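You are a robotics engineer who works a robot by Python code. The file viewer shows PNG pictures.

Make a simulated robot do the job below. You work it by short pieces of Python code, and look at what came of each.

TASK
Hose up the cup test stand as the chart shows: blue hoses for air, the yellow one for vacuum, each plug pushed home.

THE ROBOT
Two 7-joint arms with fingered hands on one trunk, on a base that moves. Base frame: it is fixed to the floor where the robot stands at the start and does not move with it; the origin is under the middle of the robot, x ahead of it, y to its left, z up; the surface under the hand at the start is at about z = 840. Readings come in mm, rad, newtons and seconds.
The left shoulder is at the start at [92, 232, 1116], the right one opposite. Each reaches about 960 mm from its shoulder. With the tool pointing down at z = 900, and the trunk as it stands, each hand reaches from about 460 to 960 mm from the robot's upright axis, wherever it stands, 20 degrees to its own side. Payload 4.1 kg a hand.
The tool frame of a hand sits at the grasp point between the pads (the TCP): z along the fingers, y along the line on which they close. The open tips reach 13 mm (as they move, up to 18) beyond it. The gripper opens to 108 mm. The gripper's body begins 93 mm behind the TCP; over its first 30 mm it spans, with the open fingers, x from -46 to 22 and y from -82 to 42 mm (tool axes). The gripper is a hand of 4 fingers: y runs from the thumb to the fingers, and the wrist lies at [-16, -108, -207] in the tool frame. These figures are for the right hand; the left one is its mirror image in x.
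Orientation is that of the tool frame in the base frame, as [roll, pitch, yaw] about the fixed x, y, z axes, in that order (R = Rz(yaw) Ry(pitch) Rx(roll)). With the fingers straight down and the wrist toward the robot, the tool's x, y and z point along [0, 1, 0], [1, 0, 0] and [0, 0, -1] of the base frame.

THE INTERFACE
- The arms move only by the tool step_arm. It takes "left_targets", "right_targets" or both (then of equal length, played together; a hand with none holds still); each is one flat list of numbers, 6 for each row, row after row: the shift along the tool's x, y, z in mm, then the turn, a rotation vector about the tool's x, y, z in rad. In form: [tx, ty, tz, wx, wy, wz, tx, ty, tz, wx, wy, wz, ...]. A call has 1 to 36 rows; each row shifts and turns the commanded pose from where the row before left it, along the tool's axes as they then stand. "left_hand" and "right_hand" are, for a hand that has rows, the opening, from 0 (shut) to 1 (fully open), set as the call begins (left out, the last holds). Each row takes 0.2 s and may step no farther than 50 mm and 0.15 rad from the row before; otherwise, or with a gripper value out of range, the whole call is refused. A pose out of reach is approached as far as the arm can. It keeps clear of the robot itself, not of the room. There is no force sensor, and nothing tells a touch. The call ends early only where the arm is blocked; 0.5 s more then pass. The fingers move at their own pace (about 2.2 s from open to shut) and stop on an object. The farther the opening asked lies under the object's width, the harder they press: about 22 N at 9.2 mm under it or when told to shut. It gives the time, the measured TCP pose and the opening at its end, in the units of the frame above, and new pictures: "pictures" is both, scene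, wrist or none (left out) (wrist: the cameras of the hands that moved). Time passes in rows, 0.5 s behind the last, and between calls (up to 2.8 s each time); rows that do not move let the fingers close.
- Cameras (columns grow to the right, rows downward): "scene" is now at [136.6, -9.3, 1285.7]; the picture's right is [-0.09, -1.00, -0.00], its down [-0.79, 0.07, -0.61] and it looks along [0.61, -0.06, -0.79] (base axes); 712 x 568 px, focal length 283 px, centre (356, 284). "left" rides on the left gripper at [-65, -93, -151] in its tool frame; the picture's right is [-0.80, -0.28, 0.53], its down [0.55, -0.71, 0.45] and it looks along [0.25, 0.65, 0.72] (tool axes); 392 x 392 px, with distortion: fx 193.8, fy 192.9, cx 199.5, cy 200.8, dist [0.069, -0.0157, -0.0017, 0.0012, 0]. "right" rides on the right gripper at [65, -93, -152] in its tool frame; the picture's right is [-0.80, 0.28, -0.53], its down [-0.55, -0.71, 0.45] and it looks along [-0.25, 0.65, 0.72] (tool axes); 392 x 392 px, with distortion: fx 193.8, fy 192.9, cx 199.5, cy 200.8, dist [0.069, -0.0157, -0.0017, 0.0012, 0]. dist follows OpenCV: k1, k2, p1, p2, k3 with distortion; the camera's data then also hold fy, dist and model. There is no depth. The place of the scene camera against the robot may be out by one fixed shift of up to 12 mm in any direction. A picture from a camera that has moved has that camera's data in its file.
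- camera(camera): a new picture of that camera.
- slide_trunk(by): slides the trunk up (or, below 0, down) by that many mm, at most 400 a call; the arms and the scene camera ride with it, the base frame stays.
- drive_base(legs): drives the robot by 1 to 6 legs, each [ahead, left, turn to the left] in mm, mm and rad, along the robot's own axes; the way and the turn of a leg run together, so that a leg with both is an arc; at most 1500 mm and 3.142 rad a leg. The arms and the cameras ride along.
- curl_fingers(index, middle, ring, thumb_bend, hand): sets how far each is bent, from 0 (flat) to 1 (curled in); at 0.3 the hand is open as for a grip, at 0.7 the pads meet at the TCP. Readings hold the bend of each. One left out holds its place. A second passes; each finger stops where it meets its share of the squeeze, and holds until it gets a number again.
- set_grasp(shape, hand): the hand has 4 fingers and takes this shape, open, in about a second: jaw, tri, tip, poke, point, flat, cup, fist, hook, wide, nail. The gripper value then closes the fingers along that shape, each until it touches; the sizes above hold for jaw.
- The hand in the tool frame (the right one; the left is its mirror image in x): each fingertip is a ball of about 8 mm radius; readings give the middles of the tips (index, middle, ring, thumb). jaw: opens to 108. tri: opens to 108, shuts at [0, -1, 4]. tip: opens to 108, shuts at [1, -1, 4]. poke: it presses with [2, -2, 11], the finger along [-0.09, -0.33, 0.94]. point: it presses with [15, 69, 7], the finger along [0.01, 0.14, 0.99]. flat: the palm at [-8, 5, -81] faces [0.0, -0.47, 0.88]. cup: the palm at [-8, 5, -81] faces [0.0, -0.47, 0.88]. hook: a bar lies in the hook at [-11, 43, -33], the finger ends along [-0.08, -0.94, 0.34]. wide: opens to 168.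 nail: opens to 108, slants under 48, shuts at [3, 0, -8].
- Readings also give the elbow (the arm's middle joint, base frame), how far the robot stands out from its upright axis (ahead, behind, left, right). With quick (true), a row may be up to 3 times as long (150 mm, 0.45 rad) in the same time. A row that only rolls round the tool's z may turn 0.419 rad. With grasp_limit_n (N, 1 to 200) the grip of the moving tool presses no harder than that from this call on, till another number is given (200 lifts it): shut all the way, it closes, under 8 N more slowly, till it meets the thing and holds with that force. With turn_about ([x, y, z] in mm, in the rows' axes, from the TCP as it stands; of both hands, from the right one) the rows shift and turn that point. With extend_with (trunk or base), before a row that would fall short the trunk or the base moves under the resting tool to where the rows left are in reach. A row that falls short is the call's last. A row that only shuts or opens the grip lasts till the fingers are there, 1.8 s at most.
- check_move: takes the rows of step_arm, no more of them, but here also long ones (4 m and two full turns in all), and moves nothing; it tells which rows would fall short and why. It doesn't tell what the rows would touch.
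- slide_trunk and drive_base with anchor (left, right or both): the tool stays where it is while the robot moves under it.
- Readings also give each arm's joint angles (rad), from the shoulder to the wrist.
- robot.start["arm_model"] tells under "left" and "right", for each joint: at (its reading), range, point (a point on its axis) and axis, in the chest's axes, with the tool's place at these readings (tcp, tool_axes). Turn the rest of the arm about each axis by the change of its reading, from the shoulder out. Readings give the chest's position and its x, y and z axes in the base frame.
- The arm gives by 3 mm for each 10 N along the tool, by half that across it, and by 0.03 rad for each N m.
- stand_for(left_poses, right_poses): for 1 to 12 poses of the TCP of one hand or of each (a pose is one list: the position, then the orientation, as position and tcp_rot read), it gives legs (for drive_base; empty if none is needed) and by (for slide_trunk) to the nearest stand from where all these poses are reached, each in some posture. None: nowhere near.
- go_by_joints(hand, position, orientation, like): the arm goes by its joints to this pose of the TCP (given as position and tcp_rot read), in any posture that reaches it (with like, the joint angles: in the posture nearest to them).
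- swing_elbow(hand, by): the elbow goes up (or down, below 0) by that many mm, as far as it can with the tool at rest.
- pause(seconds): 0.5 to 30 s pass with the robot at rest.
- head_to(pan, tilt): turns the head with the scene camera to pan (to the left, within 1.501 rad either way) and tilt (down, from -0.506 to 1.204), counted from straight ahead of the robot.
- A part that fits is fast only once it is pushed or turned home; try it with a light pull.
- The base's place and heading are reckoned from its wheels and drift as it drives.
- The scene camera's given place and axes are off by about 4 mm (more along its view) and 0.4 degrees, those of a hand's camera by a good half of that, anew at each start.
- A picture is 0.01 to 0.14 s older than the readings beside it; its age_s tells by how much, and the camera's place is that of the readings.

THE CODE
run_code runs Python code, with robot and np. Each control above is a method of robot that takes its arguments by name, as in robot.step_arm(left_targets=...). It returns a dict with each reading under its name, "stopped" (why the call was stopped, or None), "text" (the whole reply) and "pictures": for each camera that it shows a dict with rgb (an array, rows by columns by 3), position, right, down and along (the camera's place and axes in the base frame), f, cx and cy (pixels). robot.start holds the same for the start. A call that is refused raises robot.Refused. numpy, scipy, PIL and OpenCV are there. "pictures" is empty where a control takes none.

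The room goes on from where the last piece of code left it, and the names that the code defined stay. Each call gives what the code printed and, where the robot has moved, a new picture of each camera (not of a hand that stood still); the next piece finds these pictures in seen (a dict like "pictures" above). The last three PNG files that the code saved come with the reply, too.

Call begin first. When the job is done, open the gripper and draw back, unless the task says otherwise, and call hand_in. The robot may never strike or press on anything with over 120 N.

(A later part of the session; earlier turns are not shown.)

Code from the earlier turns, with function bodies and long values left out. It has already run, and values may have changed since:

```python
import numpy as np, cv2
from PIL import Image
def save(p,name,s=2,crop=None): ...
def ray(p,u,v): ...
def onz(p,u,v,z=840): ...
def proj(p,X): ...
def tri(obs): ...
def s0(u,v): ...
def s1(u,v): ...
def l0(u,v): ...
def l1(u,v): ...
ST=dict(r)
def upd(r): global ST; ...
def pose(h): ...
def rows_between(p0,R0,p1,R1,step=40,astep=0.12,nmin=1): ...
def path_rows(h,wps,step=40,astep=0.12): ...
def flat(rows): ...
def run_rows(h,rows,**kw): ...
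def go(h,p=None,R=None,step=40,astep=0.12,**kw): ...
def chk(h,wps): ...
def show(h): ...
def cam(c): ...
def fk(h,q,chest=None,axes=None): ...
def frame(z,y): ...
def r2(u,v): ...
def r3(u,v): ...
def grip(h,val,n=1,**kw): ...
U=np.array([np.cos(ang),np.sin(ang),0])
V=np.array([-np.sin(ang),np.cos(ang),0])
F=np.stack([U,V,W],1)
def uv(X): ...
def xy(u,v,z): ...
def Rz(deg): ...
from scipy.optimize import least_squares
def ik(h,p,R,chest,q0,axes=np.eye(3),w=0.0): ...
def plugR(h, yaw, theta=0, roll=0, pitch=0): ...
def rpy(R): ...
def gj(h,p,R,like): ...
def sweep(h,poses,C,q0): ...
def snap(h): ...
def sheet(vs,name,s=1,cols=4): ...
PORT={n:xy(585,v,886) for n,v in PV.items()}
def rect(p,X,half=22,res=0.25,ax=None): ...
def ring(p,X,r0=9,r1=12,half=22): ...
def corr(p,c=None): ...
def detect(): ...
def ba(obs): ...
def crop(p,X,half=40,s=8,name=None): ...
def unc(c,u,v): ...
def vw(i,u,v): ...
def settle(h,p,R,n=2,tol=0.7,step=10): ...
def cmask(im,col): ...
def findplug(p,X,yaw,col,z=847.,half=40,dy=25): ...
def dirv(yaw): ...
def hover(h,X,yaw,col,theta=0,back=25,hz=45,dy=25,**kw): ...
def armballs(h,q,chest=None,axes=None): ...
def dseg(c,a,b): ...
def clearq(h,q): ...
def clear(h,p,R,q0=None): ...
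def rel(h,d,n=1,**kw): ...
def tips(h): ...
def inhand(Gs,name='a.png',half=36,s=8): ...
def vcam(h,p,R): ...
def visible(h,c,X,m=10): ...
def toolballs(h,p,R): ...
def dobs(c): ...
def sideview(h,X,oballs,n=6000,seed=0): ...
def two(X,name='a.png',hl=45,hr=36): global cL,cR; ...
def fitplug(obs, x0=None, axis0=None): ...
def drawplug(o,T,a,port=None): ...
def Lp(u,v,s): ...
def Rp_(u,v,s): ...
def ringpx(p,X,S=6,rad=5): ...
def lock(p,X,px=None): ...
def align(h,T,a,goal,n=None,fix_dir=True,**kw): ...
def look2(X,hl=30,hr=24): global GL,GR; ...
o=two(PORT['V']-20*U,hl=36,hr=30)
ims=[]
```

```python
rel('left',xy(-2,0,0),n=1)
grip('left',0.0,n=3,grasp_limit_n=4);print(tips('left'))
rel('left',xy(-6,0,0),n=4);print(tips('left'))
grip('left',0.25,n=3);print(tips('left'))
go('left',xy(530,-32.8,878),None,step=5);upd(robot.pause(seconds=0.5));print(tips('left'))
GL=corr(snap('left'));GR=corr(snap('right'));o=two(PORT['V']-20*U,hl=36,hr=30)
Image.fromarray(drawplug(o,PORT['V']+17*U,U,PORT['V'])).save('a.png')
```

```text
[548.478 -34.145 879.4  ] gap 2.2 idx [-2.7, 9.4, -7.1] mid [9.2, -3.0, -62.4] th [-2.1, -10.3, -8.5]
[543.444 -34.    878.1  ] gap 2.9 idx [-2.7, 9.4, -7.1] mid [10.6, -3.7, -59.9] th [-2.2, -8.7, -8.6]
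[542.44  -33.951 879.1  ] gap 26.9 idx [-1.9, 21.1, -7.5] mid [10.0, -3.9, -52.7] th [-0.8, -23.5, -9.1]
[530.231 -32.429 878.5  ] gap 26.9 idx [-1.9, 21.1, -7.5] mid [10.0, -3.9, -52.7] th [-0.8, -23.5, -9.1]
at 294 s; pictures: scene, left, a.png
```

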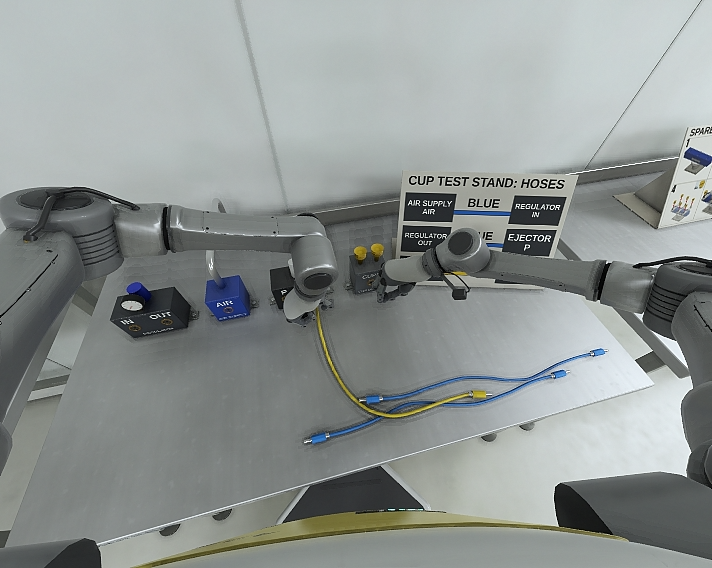

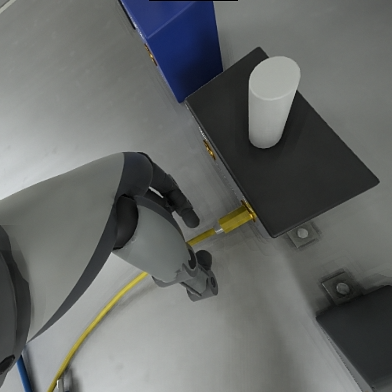

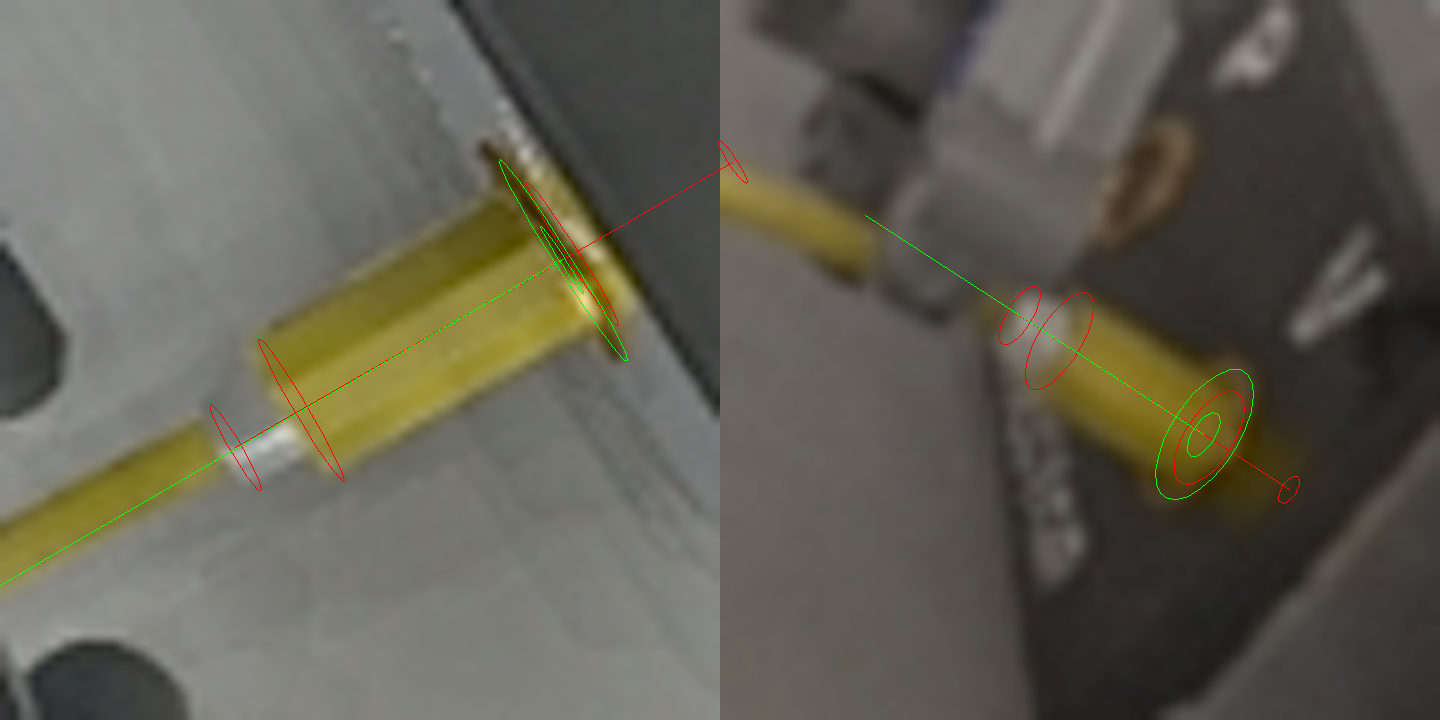

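```python
go('left',xy(520,-30,960),None,step=15);go('left',xy(470,200,980),plugR('left',20,5,10),step=30)
run_rows('right',path_rows('right',[(xy(440,-220,930),None),(xy(370,-330,960),plugR('right',215,0,0))],step=30));show('right')
upd(robot.set_grasp(shape='nail',hand='right'));grip('right',0.25)
S8=cam('scene');save(S8,'a.png',4,(290,290,620,460));Xa,ya,im=findplug(S8,onz(S8,481,395,847),-90,'y');print(uv(Xa),ya)
```

```text
right p [ 414.4 -272.2  959.7] rpy [ 3.137  0.007 -2.534] gap 0.0 q [0.864, 1.33, -1.281, 1.838, -1.058, 1.154, 1.386] elb [261.9, -578.2, 1271.9] chest [4.6, 0.3, 1303.6]
[ 255.393 -338.906  847.   ] -96.0
at 304 s; pictures: scene, right, left, a.png
```

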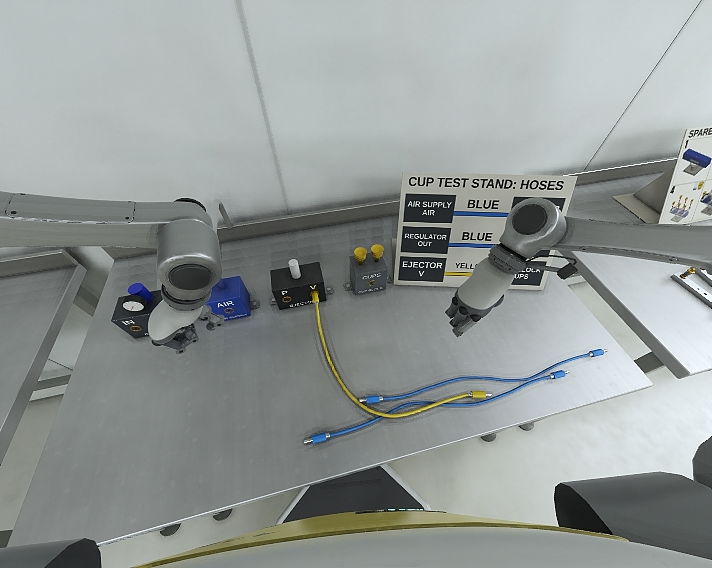

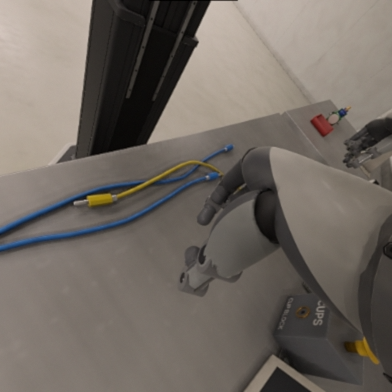

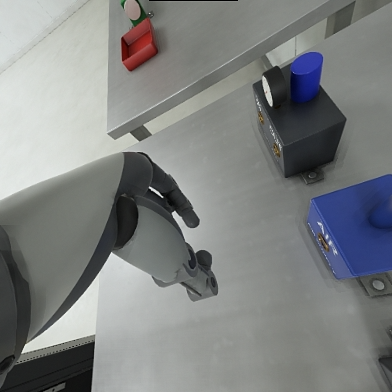

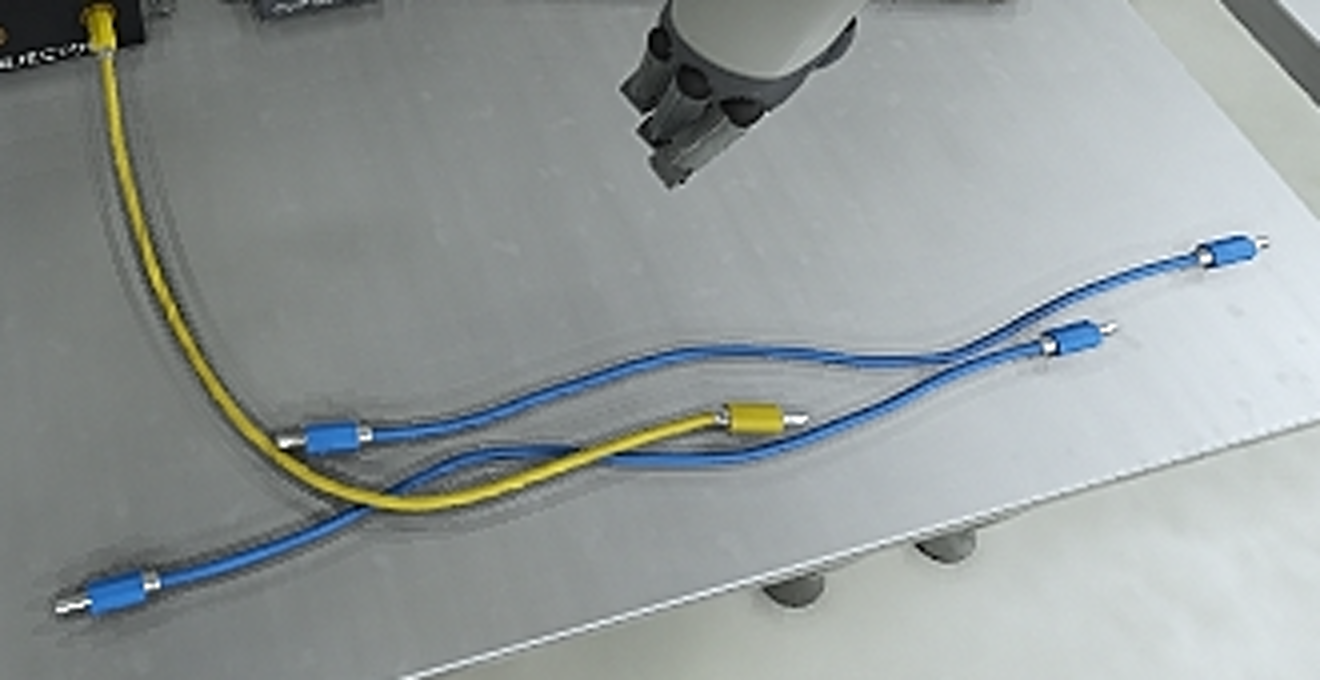

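```python
TH=12
print(chk('right',[(Xa-25*dirv(ya)+[0,0,45],plugR('right',ya,TH,0)),(Xa+[0,0,-6],plugR('right',ya,TH,0)),(xy(380,-330,900),plugR('right',310,TH,5)),(xy(490,-200,890),plugR('right',8.5,TH,25)),(xy(555,-185,880),plugR('right',8.5,TH,25))]))
Xa,ya=hover('right',Xa,ya,'y',theta=TH);show('right');print(clearq('right',ST['right_joint angles']))
```

```text
every row is in reach
right fingertips at the last pose, as now bent (base frame): [[579.0, -123.0, 878.0], [559.0, -120.0, 925.0], [540.0, -121.0, 931.0], [572.0, -86.0, 897.0]]
plug [ 255.566 -339.437  847.   ] -91.0
right p [ 306.  -273.4  893.5] rpy [-3.138 -0.212 -1.67 ] gap 27.7 q [0.948, 1.068, -1.517, 1.965, -1.464, 1.515, 1.223] elb [331.3, -520.2, 1219.7] chest [4.8, 0.7, 1303.7]
[(104, 'palm', 'table'), (125, 'palm', 'table'), (163, 'flange', 'table')]
at 307 s; pictures: scene, right, a.png
```

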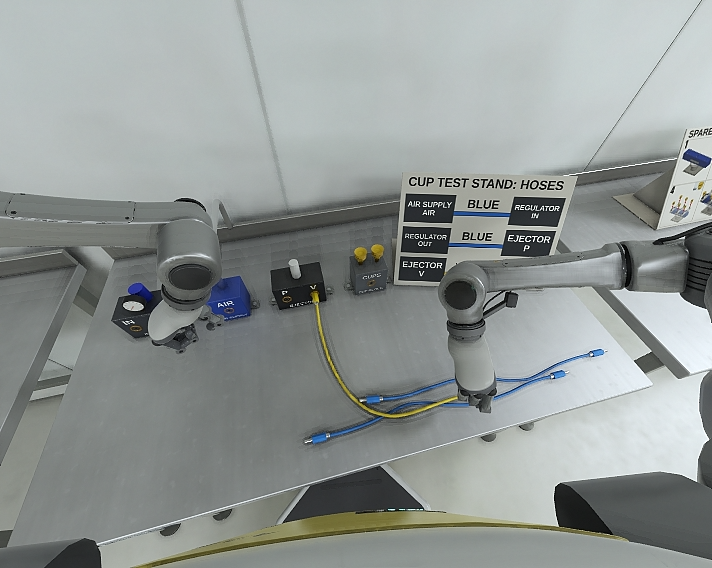

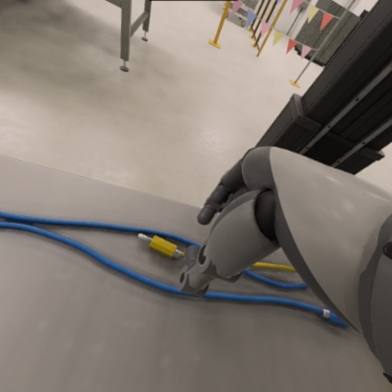

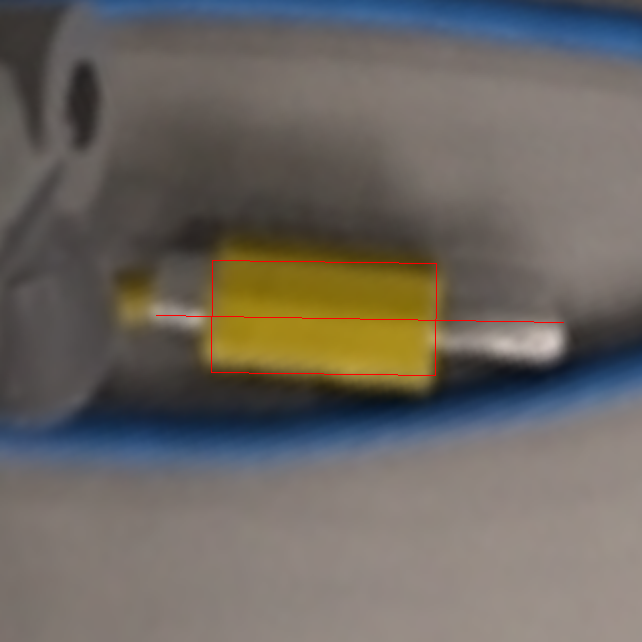

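```python
def topmap(p,u0,v0,half=120,res=0.3,z=843,grid=20,name='a.png'):
    im,q,g=rect(p,xy(u0,v0,z),half,res,ax=(-V,-U));im=np.clip(255*(im/255.)**0.8,0,255).astype(np.uint8)
    for k in range(int((u0-half)//grid+1)*grid,int(u0+half),grid):
        y=int((u0+half-k)/res);cv2.line(im,(0,y),(12,y),(255,0,0),1);cv2.putText(im,str(k),(14,y+4),0,0.4,(255,0,0))
        for j in range(int((v0-half)//grid+1)*grid,int(v0+half),grid):cv2.circle(im,(int((v0+half-j)/res),y),1,(255,0,0),-1)
    for j in range(int((v0-half)//grid+1)*grid,int(v0+half),grid):cv2.putText(im,str(j),(int((v0+half-j)/res)-12,12),0,0.4,(255,0,0))
    Image.fromarray(im).save(name)
topmap(corr(snap('right')),260,-370)
```

```text
at 307 s; pictures: a.png
```

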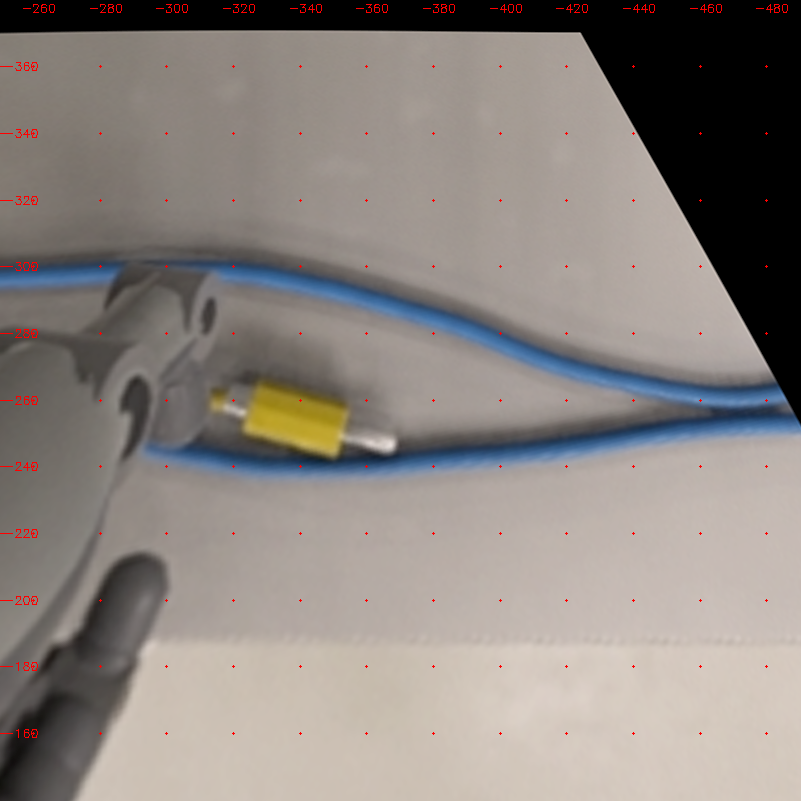

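```python
Rk=plugR('right',-80,TH,0)
go('right',xy(243,-390,865),Rk,step=20,right_hand=0.17);go('right',xy(243,-390,841),Rk,step=5);print(tips('right'))
grip('right',0.0,n=3,grasp_limit_n=5);print(tips('right'))
go('right',xy(215,-385,843),None,step=5);grip('right',0.22,n=2);rel('right',[0,0,25],n=2)
Xa,ya=hover('right',Xa,-96,'y',theta=TH);topmap(corr(snap('right')),260,-370,name='b.png')
```

```text
[ 244.521 -390.128  840.   ] gap 18.3 idx [2.0, 16.6, -7.3] mid [-9.5, -3.9, -51.2] th [1.1, -17.8, -8.6]
[ 244.6   -388.926  842.   ] gap 0.2 idx [2.9, 7.7, -5.7] mid [-9.0, -4.1, -56.8] th [2.4, -7.6, -7.6]
plug [ 249.459 -338.019  847.   ] -71.0
at 317 s; pictures: scene, right, a.png, b.png
```

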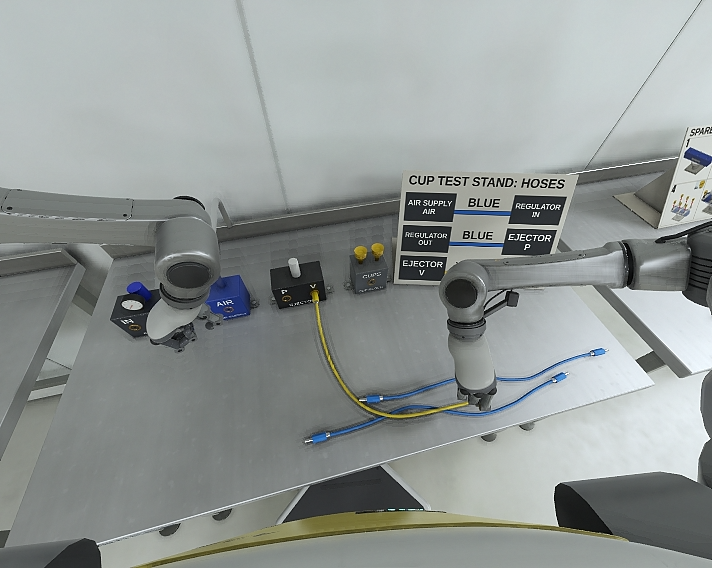

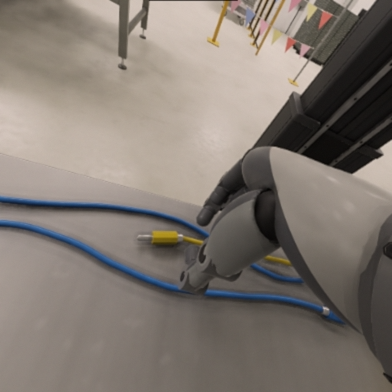

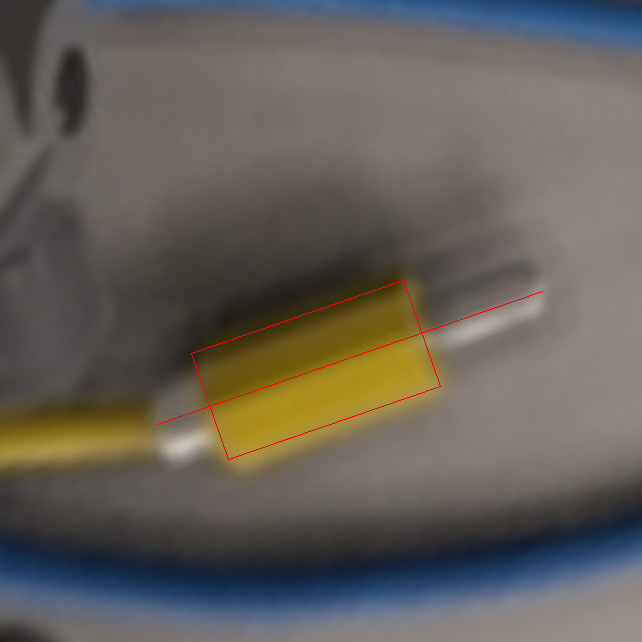

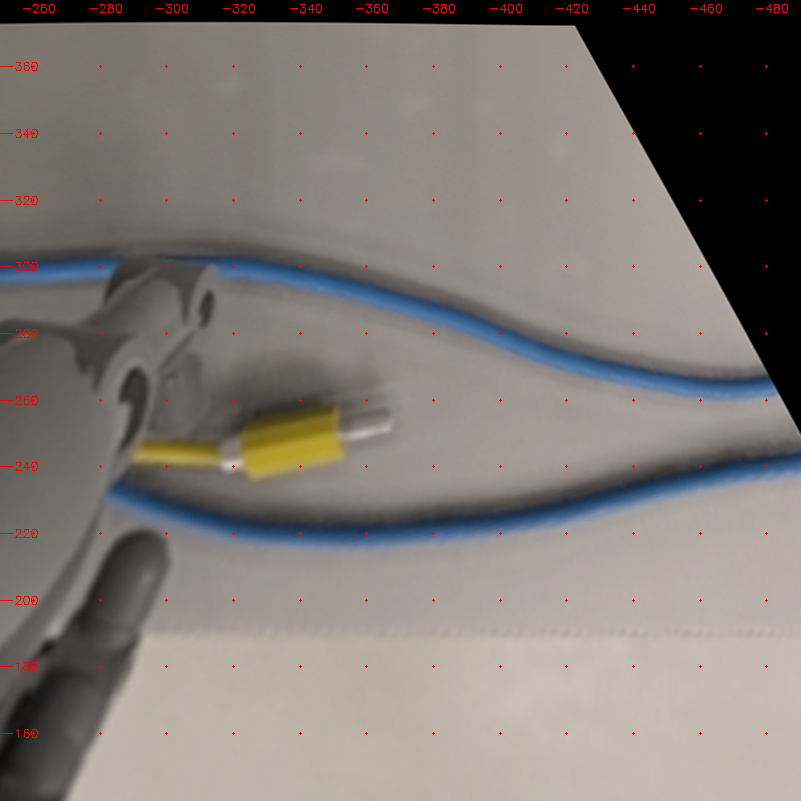

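```python
def pick(h,X,yaw,th,back=3,op=0.22,force=5):
    Rk=plugR(h,yaw,th,0);pk=X+(-back+7*np.tan(np.radians(th))-1.5)*dirv(yaw);pk[2]=846
    go(h,pk+[0,0,20],Rk,step=15,**{h+'_hand':op});settle(h,pk+[0,0,20],Rk)
    go(h,pk,Rk,step=5);go(h,pk+[0,0,-6.5],Rk,step=2.5);print(uv(pk),tips(h))
    G0=corr(snap(h))
    grip(h,0.0,n=1,grasp_limit_n=force);grip(h,0.0,n=3);print(tips(h));G1=corr(snap(h))
    rel(h,[0,0,24],n=3);print(tips(h));G2=corr(snap(h));inhand([G0,G1,G2],half=30)
pick('right',Xa,ya,TH)
```

```text
[ 248.91  -335.057  846.   ] [ 248.516 -334.305  840.1  ] gap 24.7 idx [2.0, 19.0, -8.1] mid [-8.2, -3.4, -50.0] th [0.2, -19.8, -9.5]
[ 248.392 -333.781  839.3  ] gap 12.3 idx [2.9, 13.7, -7.6] mid [-9.2, -3.9, -59.7] th [0.7, -12.8, -8.6]
[ 249.308 -334.423  862.7  ] gap 11.8 idx [2.9, 13.7, -7.6] mid [-9.2, -2.7, -58.2] th [1.5, -14.0, -9.6]
at 324 s; pictures: scene, right, a.png
```

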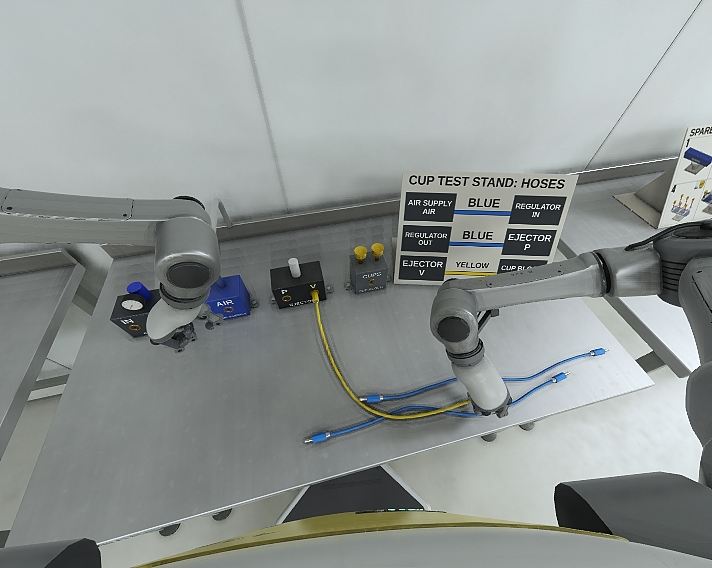

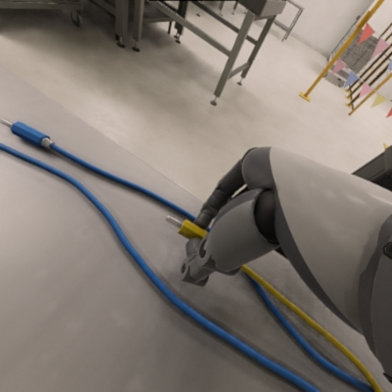

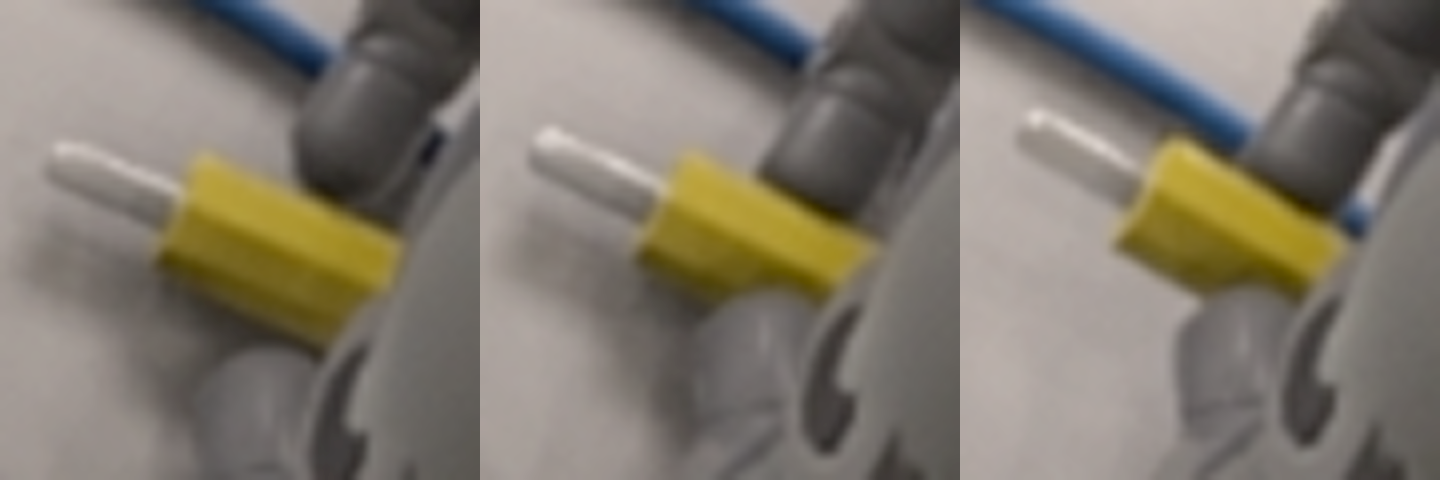

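```python
grip('right',0.0,n=2,grasp_limit_n=8)
RIr=plugR('right',8.5,TH,25);TIPr=np.array([2+32*np.cos(np.radians(TH)),0,-7+32*np.sin(np.radians(TH))])
pr_=PORT['CUPS']-45*U-RIr@TIPr
wr=[(xy(300,-335,900),plugR('right',-55,TH,0)),(xy(410,-270,900),plugR('right',-20,TH,10)),(pr_,RIr)]
print(chk('right',wr),clear('right',pr_,RIr),clear('right',pr_+60*U,RIr))
pls=xy(520,15,895);Rls=plugR('left',204,-2,-10)
wl=[(xy(430,180,980),plugR('left',100,0,0)),(xy(450,100,960),plugR('left',190,0,0)),(pls,Rls)]
print(chk('left',wl),clear('left',pls,Rls,[0.77,0.97,-1.25,1.56,-0.95,0.58,1.74]))
c=vcam('left',pls,Rls);print(proj(c,PORT['CUPS']),visible('left',c,PORT['CUPS']),uv(c['position']))
```

```text
every row is in reach
right fingertips at the last pose, as now bent (base frame): [[531.0, -121.0, 880.0], [510.0, -129.0, 929.0], [490.0, -132.0, 935.0], [525.0, -97.0, 892.0]] ([(71, 'palm', 'table'), (77, 'palm', 'cup'), (78, 'cam', 'cups')], np.float64(0.0), np.float64(0.69)) ([(19, 'palm', 'cup'), (20, 'palm', 'cups'), (22, 'palm', 'cups')], np.float64(0.0), np.float64(0.76))
every row is in reach
left fingertips at the last pose, as now bent (base frame): [[516.0, 72.0, 907.0], [512.0, 106.0, 946.0], [525.0, 118.0, 955.0], [500.0, 112.0, 901.0]] ([(45, 'fore', 'pipe2'), (46, 'palm', 'ej'), (46, 'palm', 'sil')], np.float64(0.0), np.float64(0.18))
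[[179.567 155.342]] True [ 420.951  109.36  1025.232]
at 325 s; pictures: scene
```

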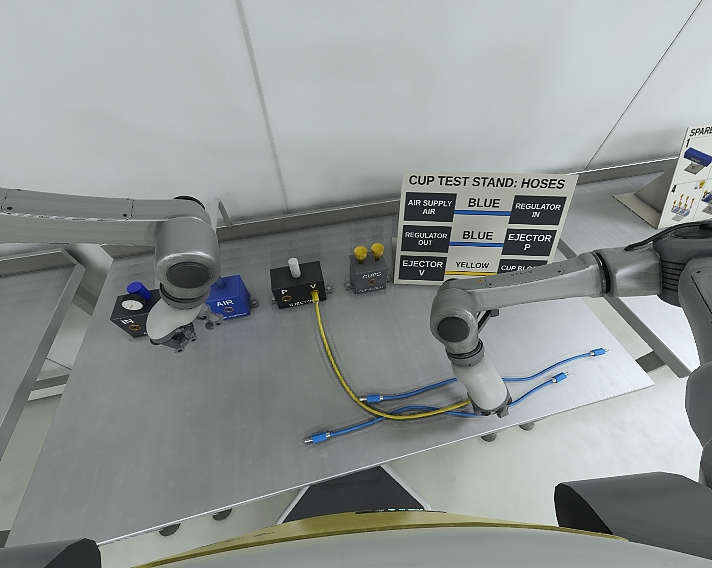

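```python
def safe(h,wps,step=25,astep=0.1,**kw):
    for p,R in wps:
        r=go(h,p,R,step=step,astep=astep,**kw);c=clearq(h,ST[h+'_joint angles']);print(h,uv(pose(h)[0]),np.array(ST[h+'_joint angles']).round(2),'gap',ST[h+'_finger_gap'],c[:2])
        if r.get('stopped') or c[0][0]<8:return False
    return True
safe('right',wr,step=12,astep=0.05)
pls=xy(510,20,900);Rls=plugR('left',204,-2,0);wl[-1]=(pls,Rls)
safe('left',wl,left_hand=0.1)
upd(robot.pause(seconds=0.5))
GL=corr(snap('right'));GR=corr(snap('left'));two(PORT['CUPS']-35*U,hl=45,hr=36);
```

```text
right [ 299.546 -335.865  900.1  ] [ 1.1   0.96 -1.62  2.02 -1.69  1.74  0.81] gap 12.1 [(111, 'palm', 'table'), (133, 'palm', 'table')]
right [ 409.272 -268.746  898.7  ] [ 1.25  0.81 -1.65  1.98 -1.94  1.68  0.37] gap 12.1 [(106, 'palm', 'table'), (135, 'cam', 'cups')]
right [ 506.766 -184.026  878.5  ] [ 1.27  0.75 -1.6   1.8  -2.06  1.34 -0.18] gap 9.8 [(75, 'palm', 'table'), (78, 'palm', 'cup')]
left [427.87  180.439 981.4  ] [ 1.16  1.14 -1.49  1.86 -1.16  1.48  1.02] gap 10.9 [(104, 'fore', 'pipe2'), (112, 'fore', 'pipe1')]
left [451.08  99.62 962.1 ] [ 1.14  1.28 -1.58  2.06 -1.41  0.5   2.52] gap 10.9 [(133, 'fore', 'pipe2'), (137, 'fore', 'pipe1')]
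left [508.189  18.993 898.   ] [ 0.85  0.95 -1.16  1.87 -1.95  0.76  3.03] gap 10.9 [(54, 'palm', 'sil'), (57, 'palm', 'ej')]
at 343 s; pictures: scene, right, left, a.png
```

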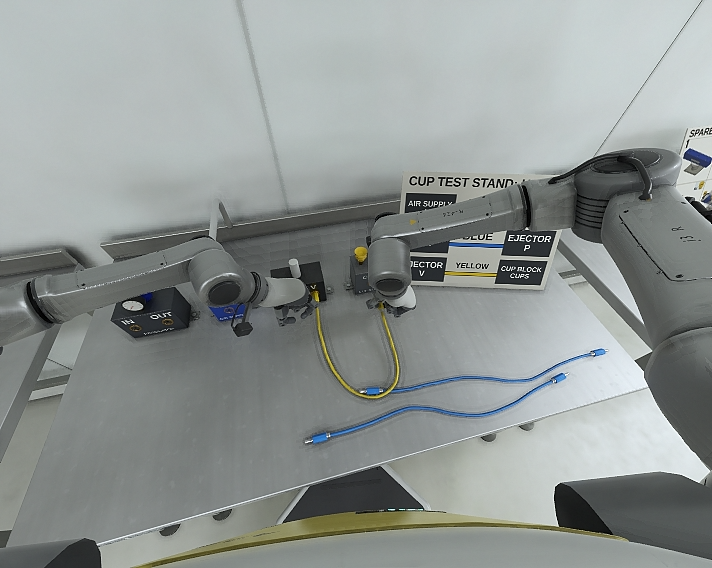

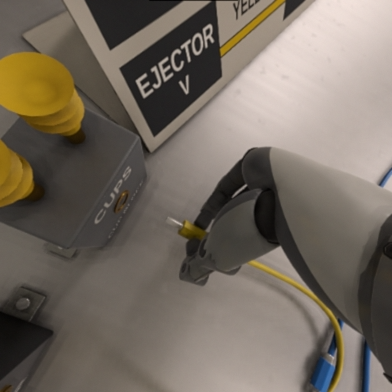

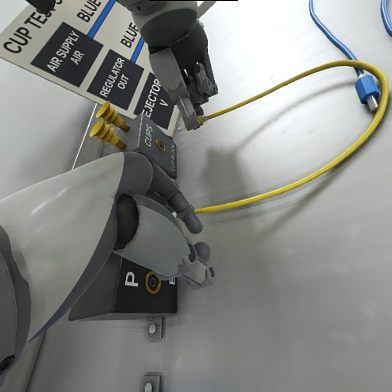

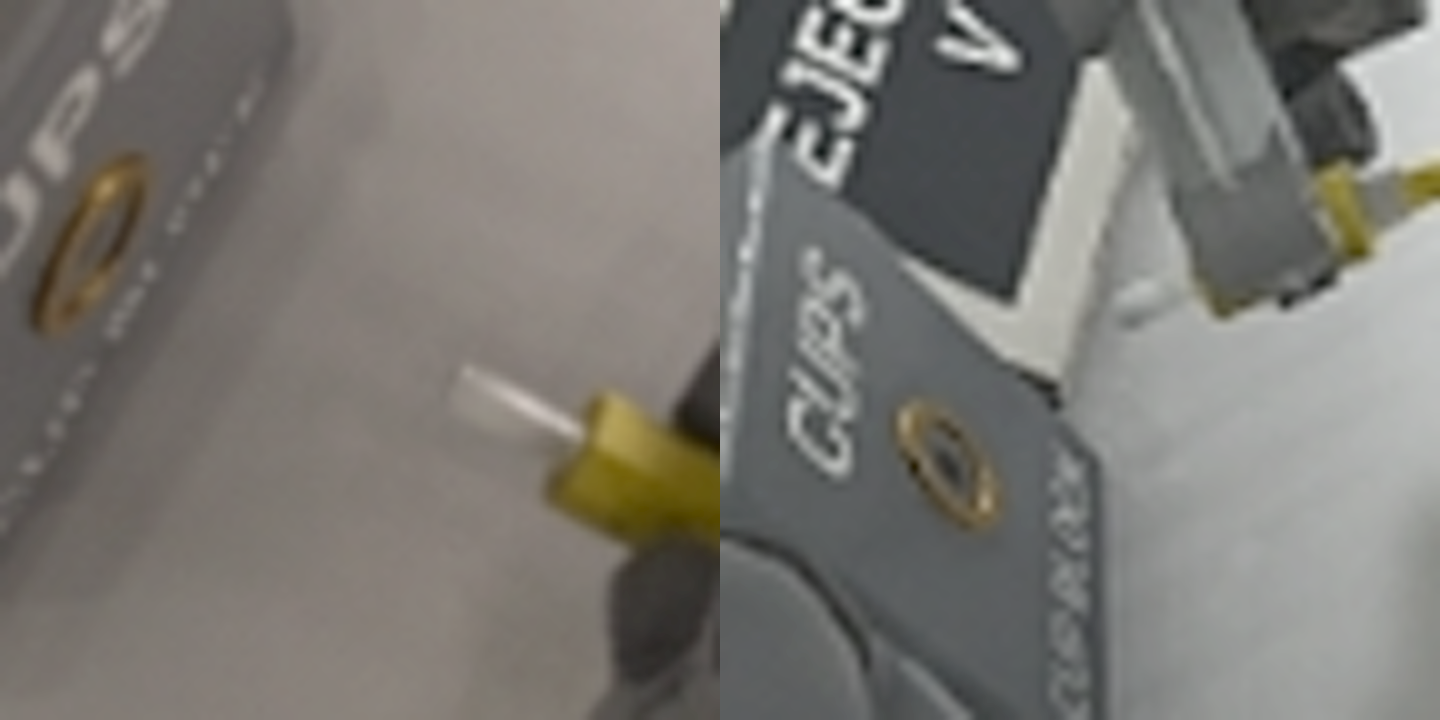

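```python
def fitplug(obs,port,prior=None):
    c0=obs[0][0]
    def ax(x):return F@np.array([np.cos(x[3])*np.cos(x[4]),np.sin(x[3])*np.cos(x[4]),np.sin(x[4])])
    def f(x):
        a=ax(x);T=x[:3]
        return np.r_[np.ravel([proj(c,T+(s-30+(0 if c is c0 else x[5]))*a)[0]-[u,v] for c,u,v,s in obs]),x[5]/6]
    s_=least_squares(f,np.r_[c0['tool'][0]+30*U,0,0,0]);x=s_.x;p,R=c0['tool']
    print('tip-port',uv(x[:3]-port),'yaw,pitch',np.degrees(x[3:5]),'ds',round(x[5],1),'res',s_.fun.round(1),'in hand',R.T@(x[:3]-p),R.T@ax(x));return x[:3],ax(x)
pt=PORT['CUPS'];o=np.array(Image.open('a.png'))
GL=lock(GL,pt);GR=lock(GR,pt)
T,a=fitplug([Lp(458,386,30),Lp(582,449,14),Rp_(1117,312,30),Rp_(1350,212,-14),Rp_(1400,192,-21)],pt)
Image.fromarray(drawplug(o,T,a,pt)).save('a.png')
```

```text
lock shift px [2.5   1.167] 0.78
lock shift px [ 1. -1.] 0.89
tip-port [-42.732  -2.56    4.68 ] yaw,pitch [-1.591  9.943] ds 1.6 res [ 0.1 -0.2 -0.1  0.2 -0.4  0.3  0.7 -0.2 -0.2 -0.   0.3] in hand [36.661 -1.229 -3.538] [ 0.998 -0.045  0.039]
at 343 s; pictures: a.png
```

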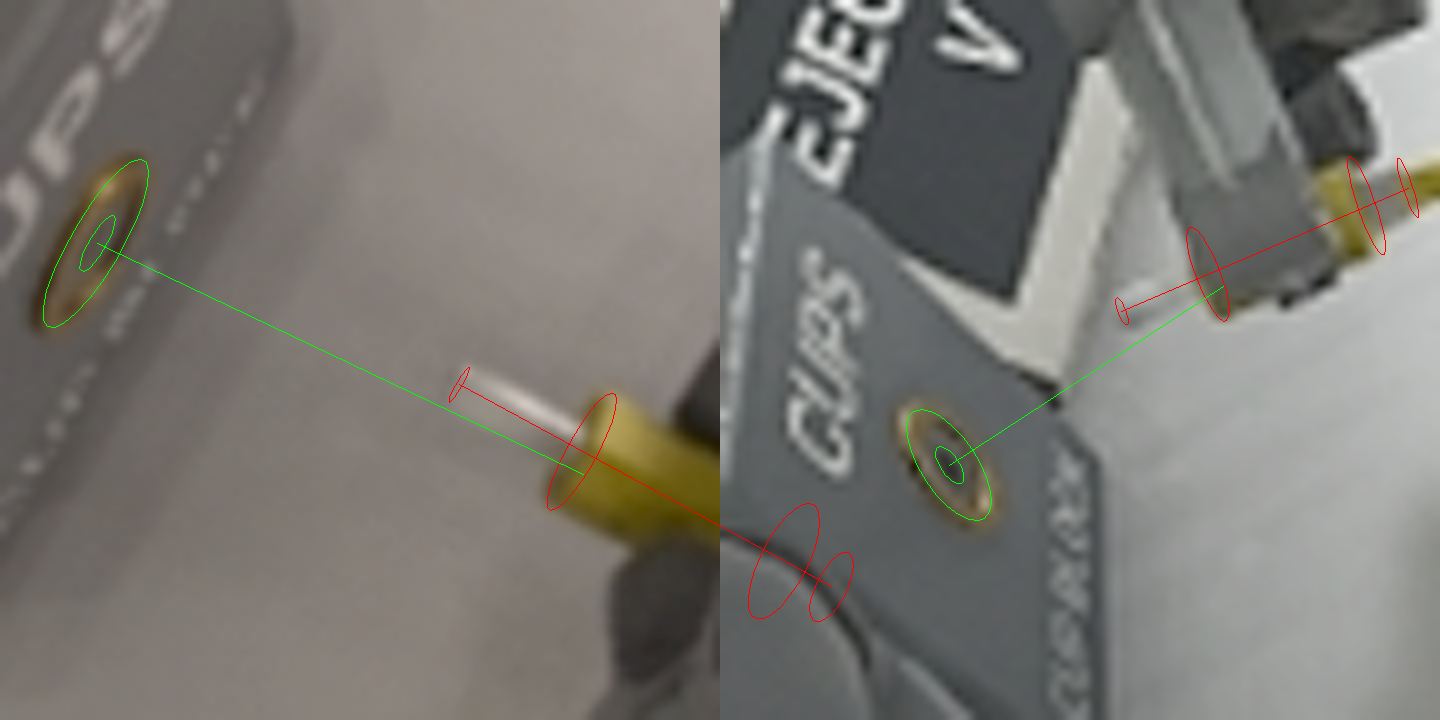

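```python
g1=corr(snap('right'));g2=corr(snap('left'));X,e=tri([(g1,*ringpx(g1,pt)[0]),(g2,*ringpx(g2,pt)[0])]);print(uv(X),e)
align('right',T,a,pt-35*U);upd(robot.pause(seconds=0.5));print(tips('right'))
def measure(h,pt,d,hl=40,hr=36):
    global GL,GR
    o_='left' if h=='right' else 'right'
    GL=corr(snap(h));GR=corr(snap(o_));return two(pt-d*U,hl=hl,hr=hr)
o=measure('right',pt,28)
```

```text
[ 581.889 -185.318  885.22 ] [0.1, 0.1]
[ 514.216 -182.207  880.   ] gap 10.5 idx [1.9, 12.6, -8.0] mid [-8.4, -3.3, -59.7] th [1.5, -14.0, -9.6]
at 346 s; pictures: scene, right, a.png
```

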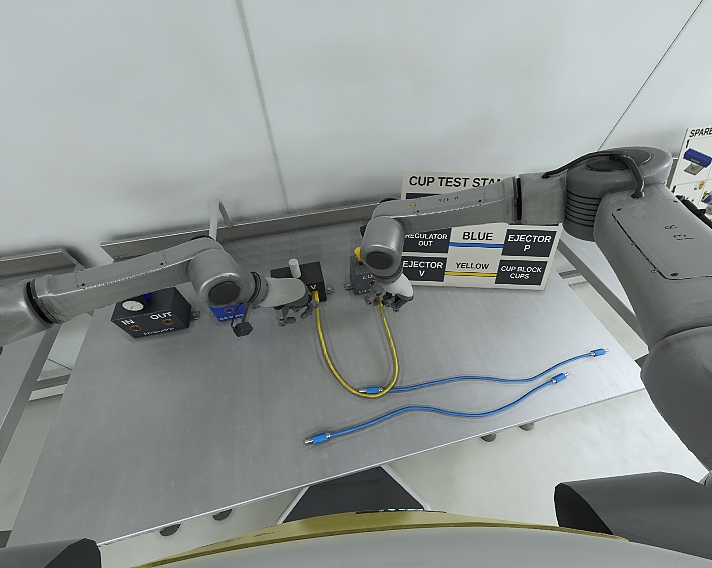

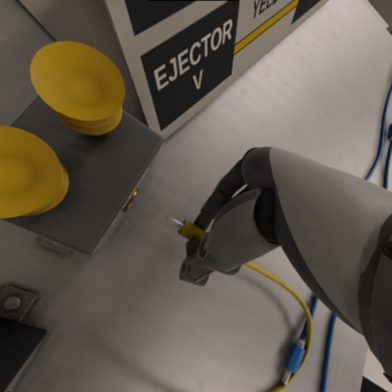

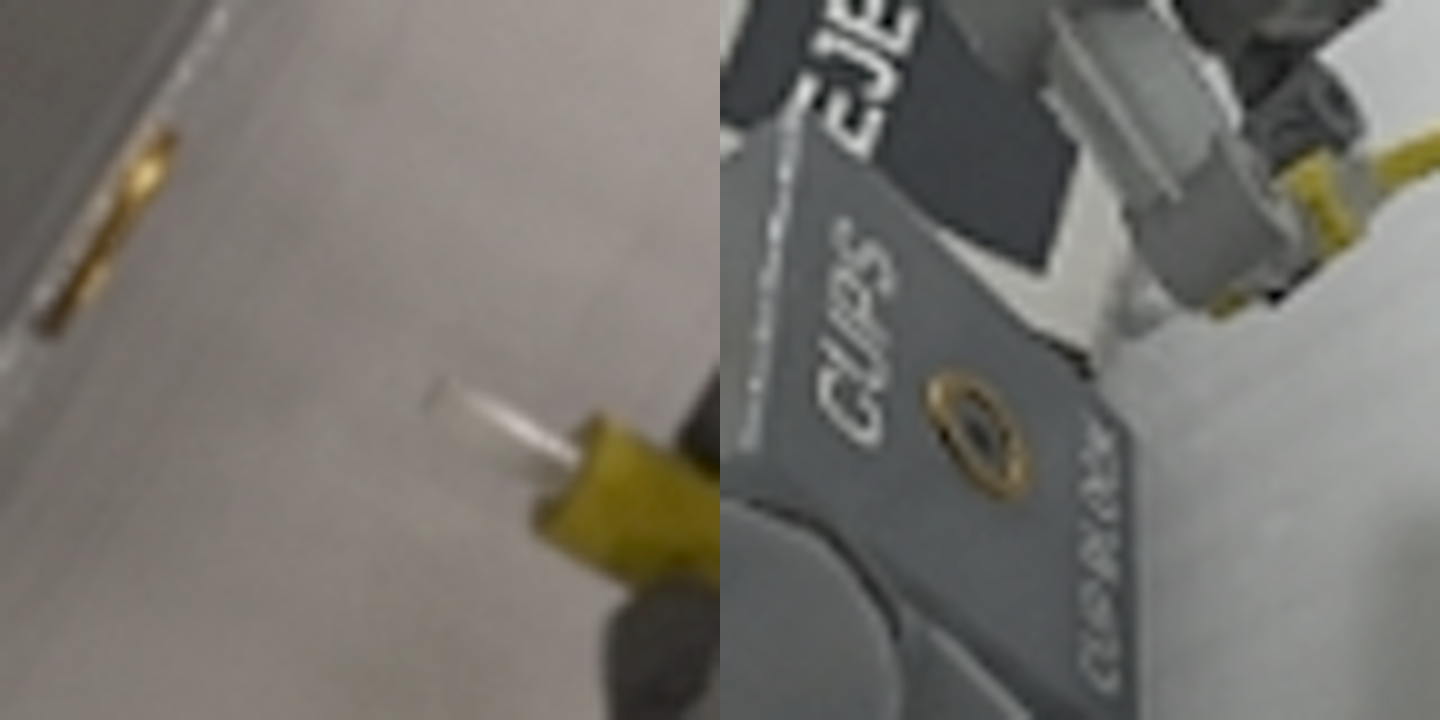

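```python
PORT['CUPS']=pt=xy(582.3,-185.2,885.0)
GL=lock(GL,pt-0.5*U,px=np.array(unc(cL,108,230)));GR=lock(GR,pt)
T,a=fitplug([Lp(434,398,30),Lp(567,469,14),Rp_(1118,326,30),Rp_(1330,200,-14),Rp_(1378,172,-21)],pt)
Image.fromarray(drawplug(o,T,a,pt)).save('a.png')
```

```text
lock shift px [-2.386 -1.367] 1
lock shift px [ 0.333 -0.333] 0.89
tip-port [-34.349  -0.583   2.304] yaw,pitch [-0.576  2.494] ds 2.1 res [-0.2 -0.3  0.2  0.3 -0.3  0.3  0.7 -0.4 -0.3  0.1  0.3] in hand [33.998 -1.27  -6.831] [ 0.999 -0.051 -0.005]
at 346 s; pictures: a.png
```

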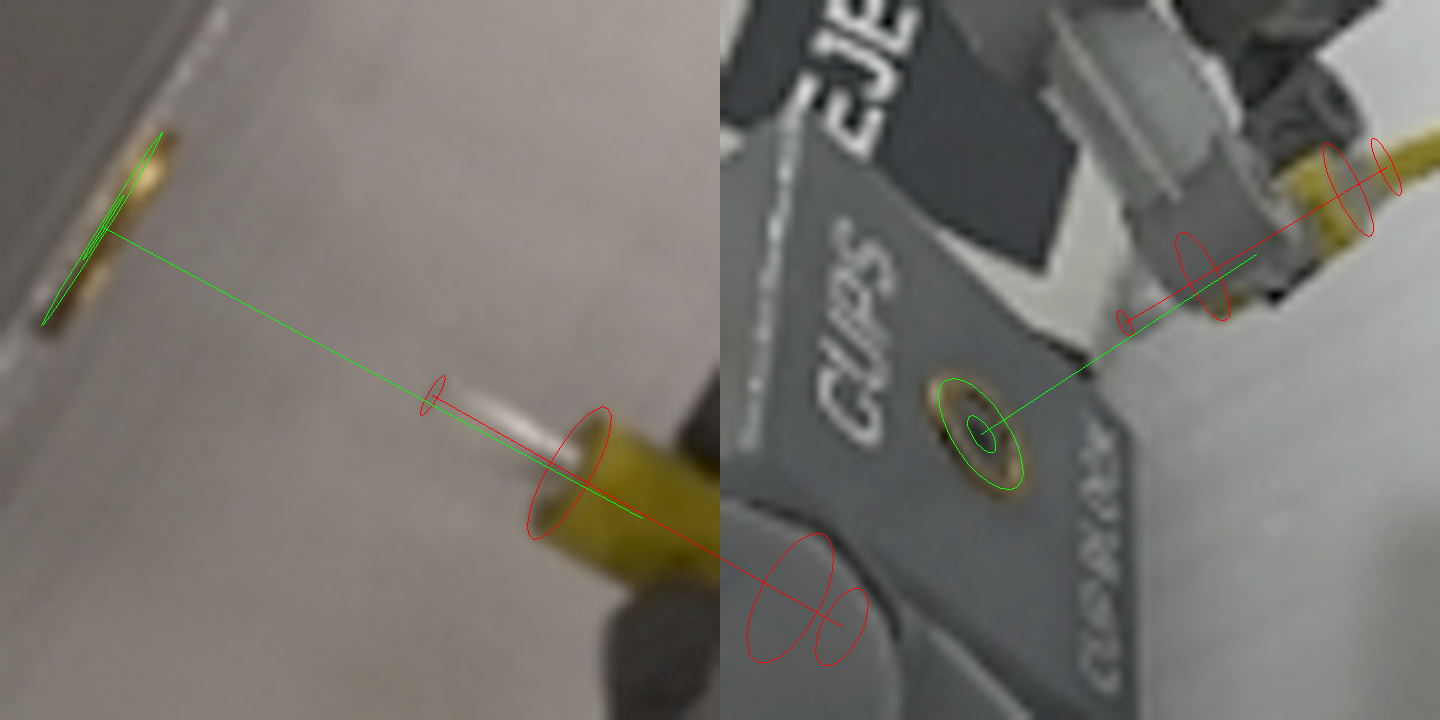

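```python
p,R=pose('right');goalp=p+(pt-7*U-T);go('right',goalp,None,step=6);settle('right',goalp,R,n=1,tol=0.9);print(uv(goalp),tips('right'),clearq('right',ST['right_joint angles']))
upd(robot.pause(seconds=0.5));o=measure('right',pt,14,hl=30,hr=24)
GR=lock(GR,pt);Image.fromarray(np.vstack([o,drawplug(o,pt-7*U,U,pt)])).save('a.png')
```

```text
[ 541.565 -181.624  877.696] [ 542.639 -182.815  876.8  ] gap 10.5 idx [1.9, 12.6, -8.0] mid [-8.4, -3.3, -59.7] th [1.5, -14.0, -9.6] [(30, 'palm', 'cups'), (33, 'palm', 'cups'), (34, 'palm', 'cup')]
lock shift px [ 0.167 -0.5  ] 0.88
at 349 s; pictures: scene, right, a.png
```

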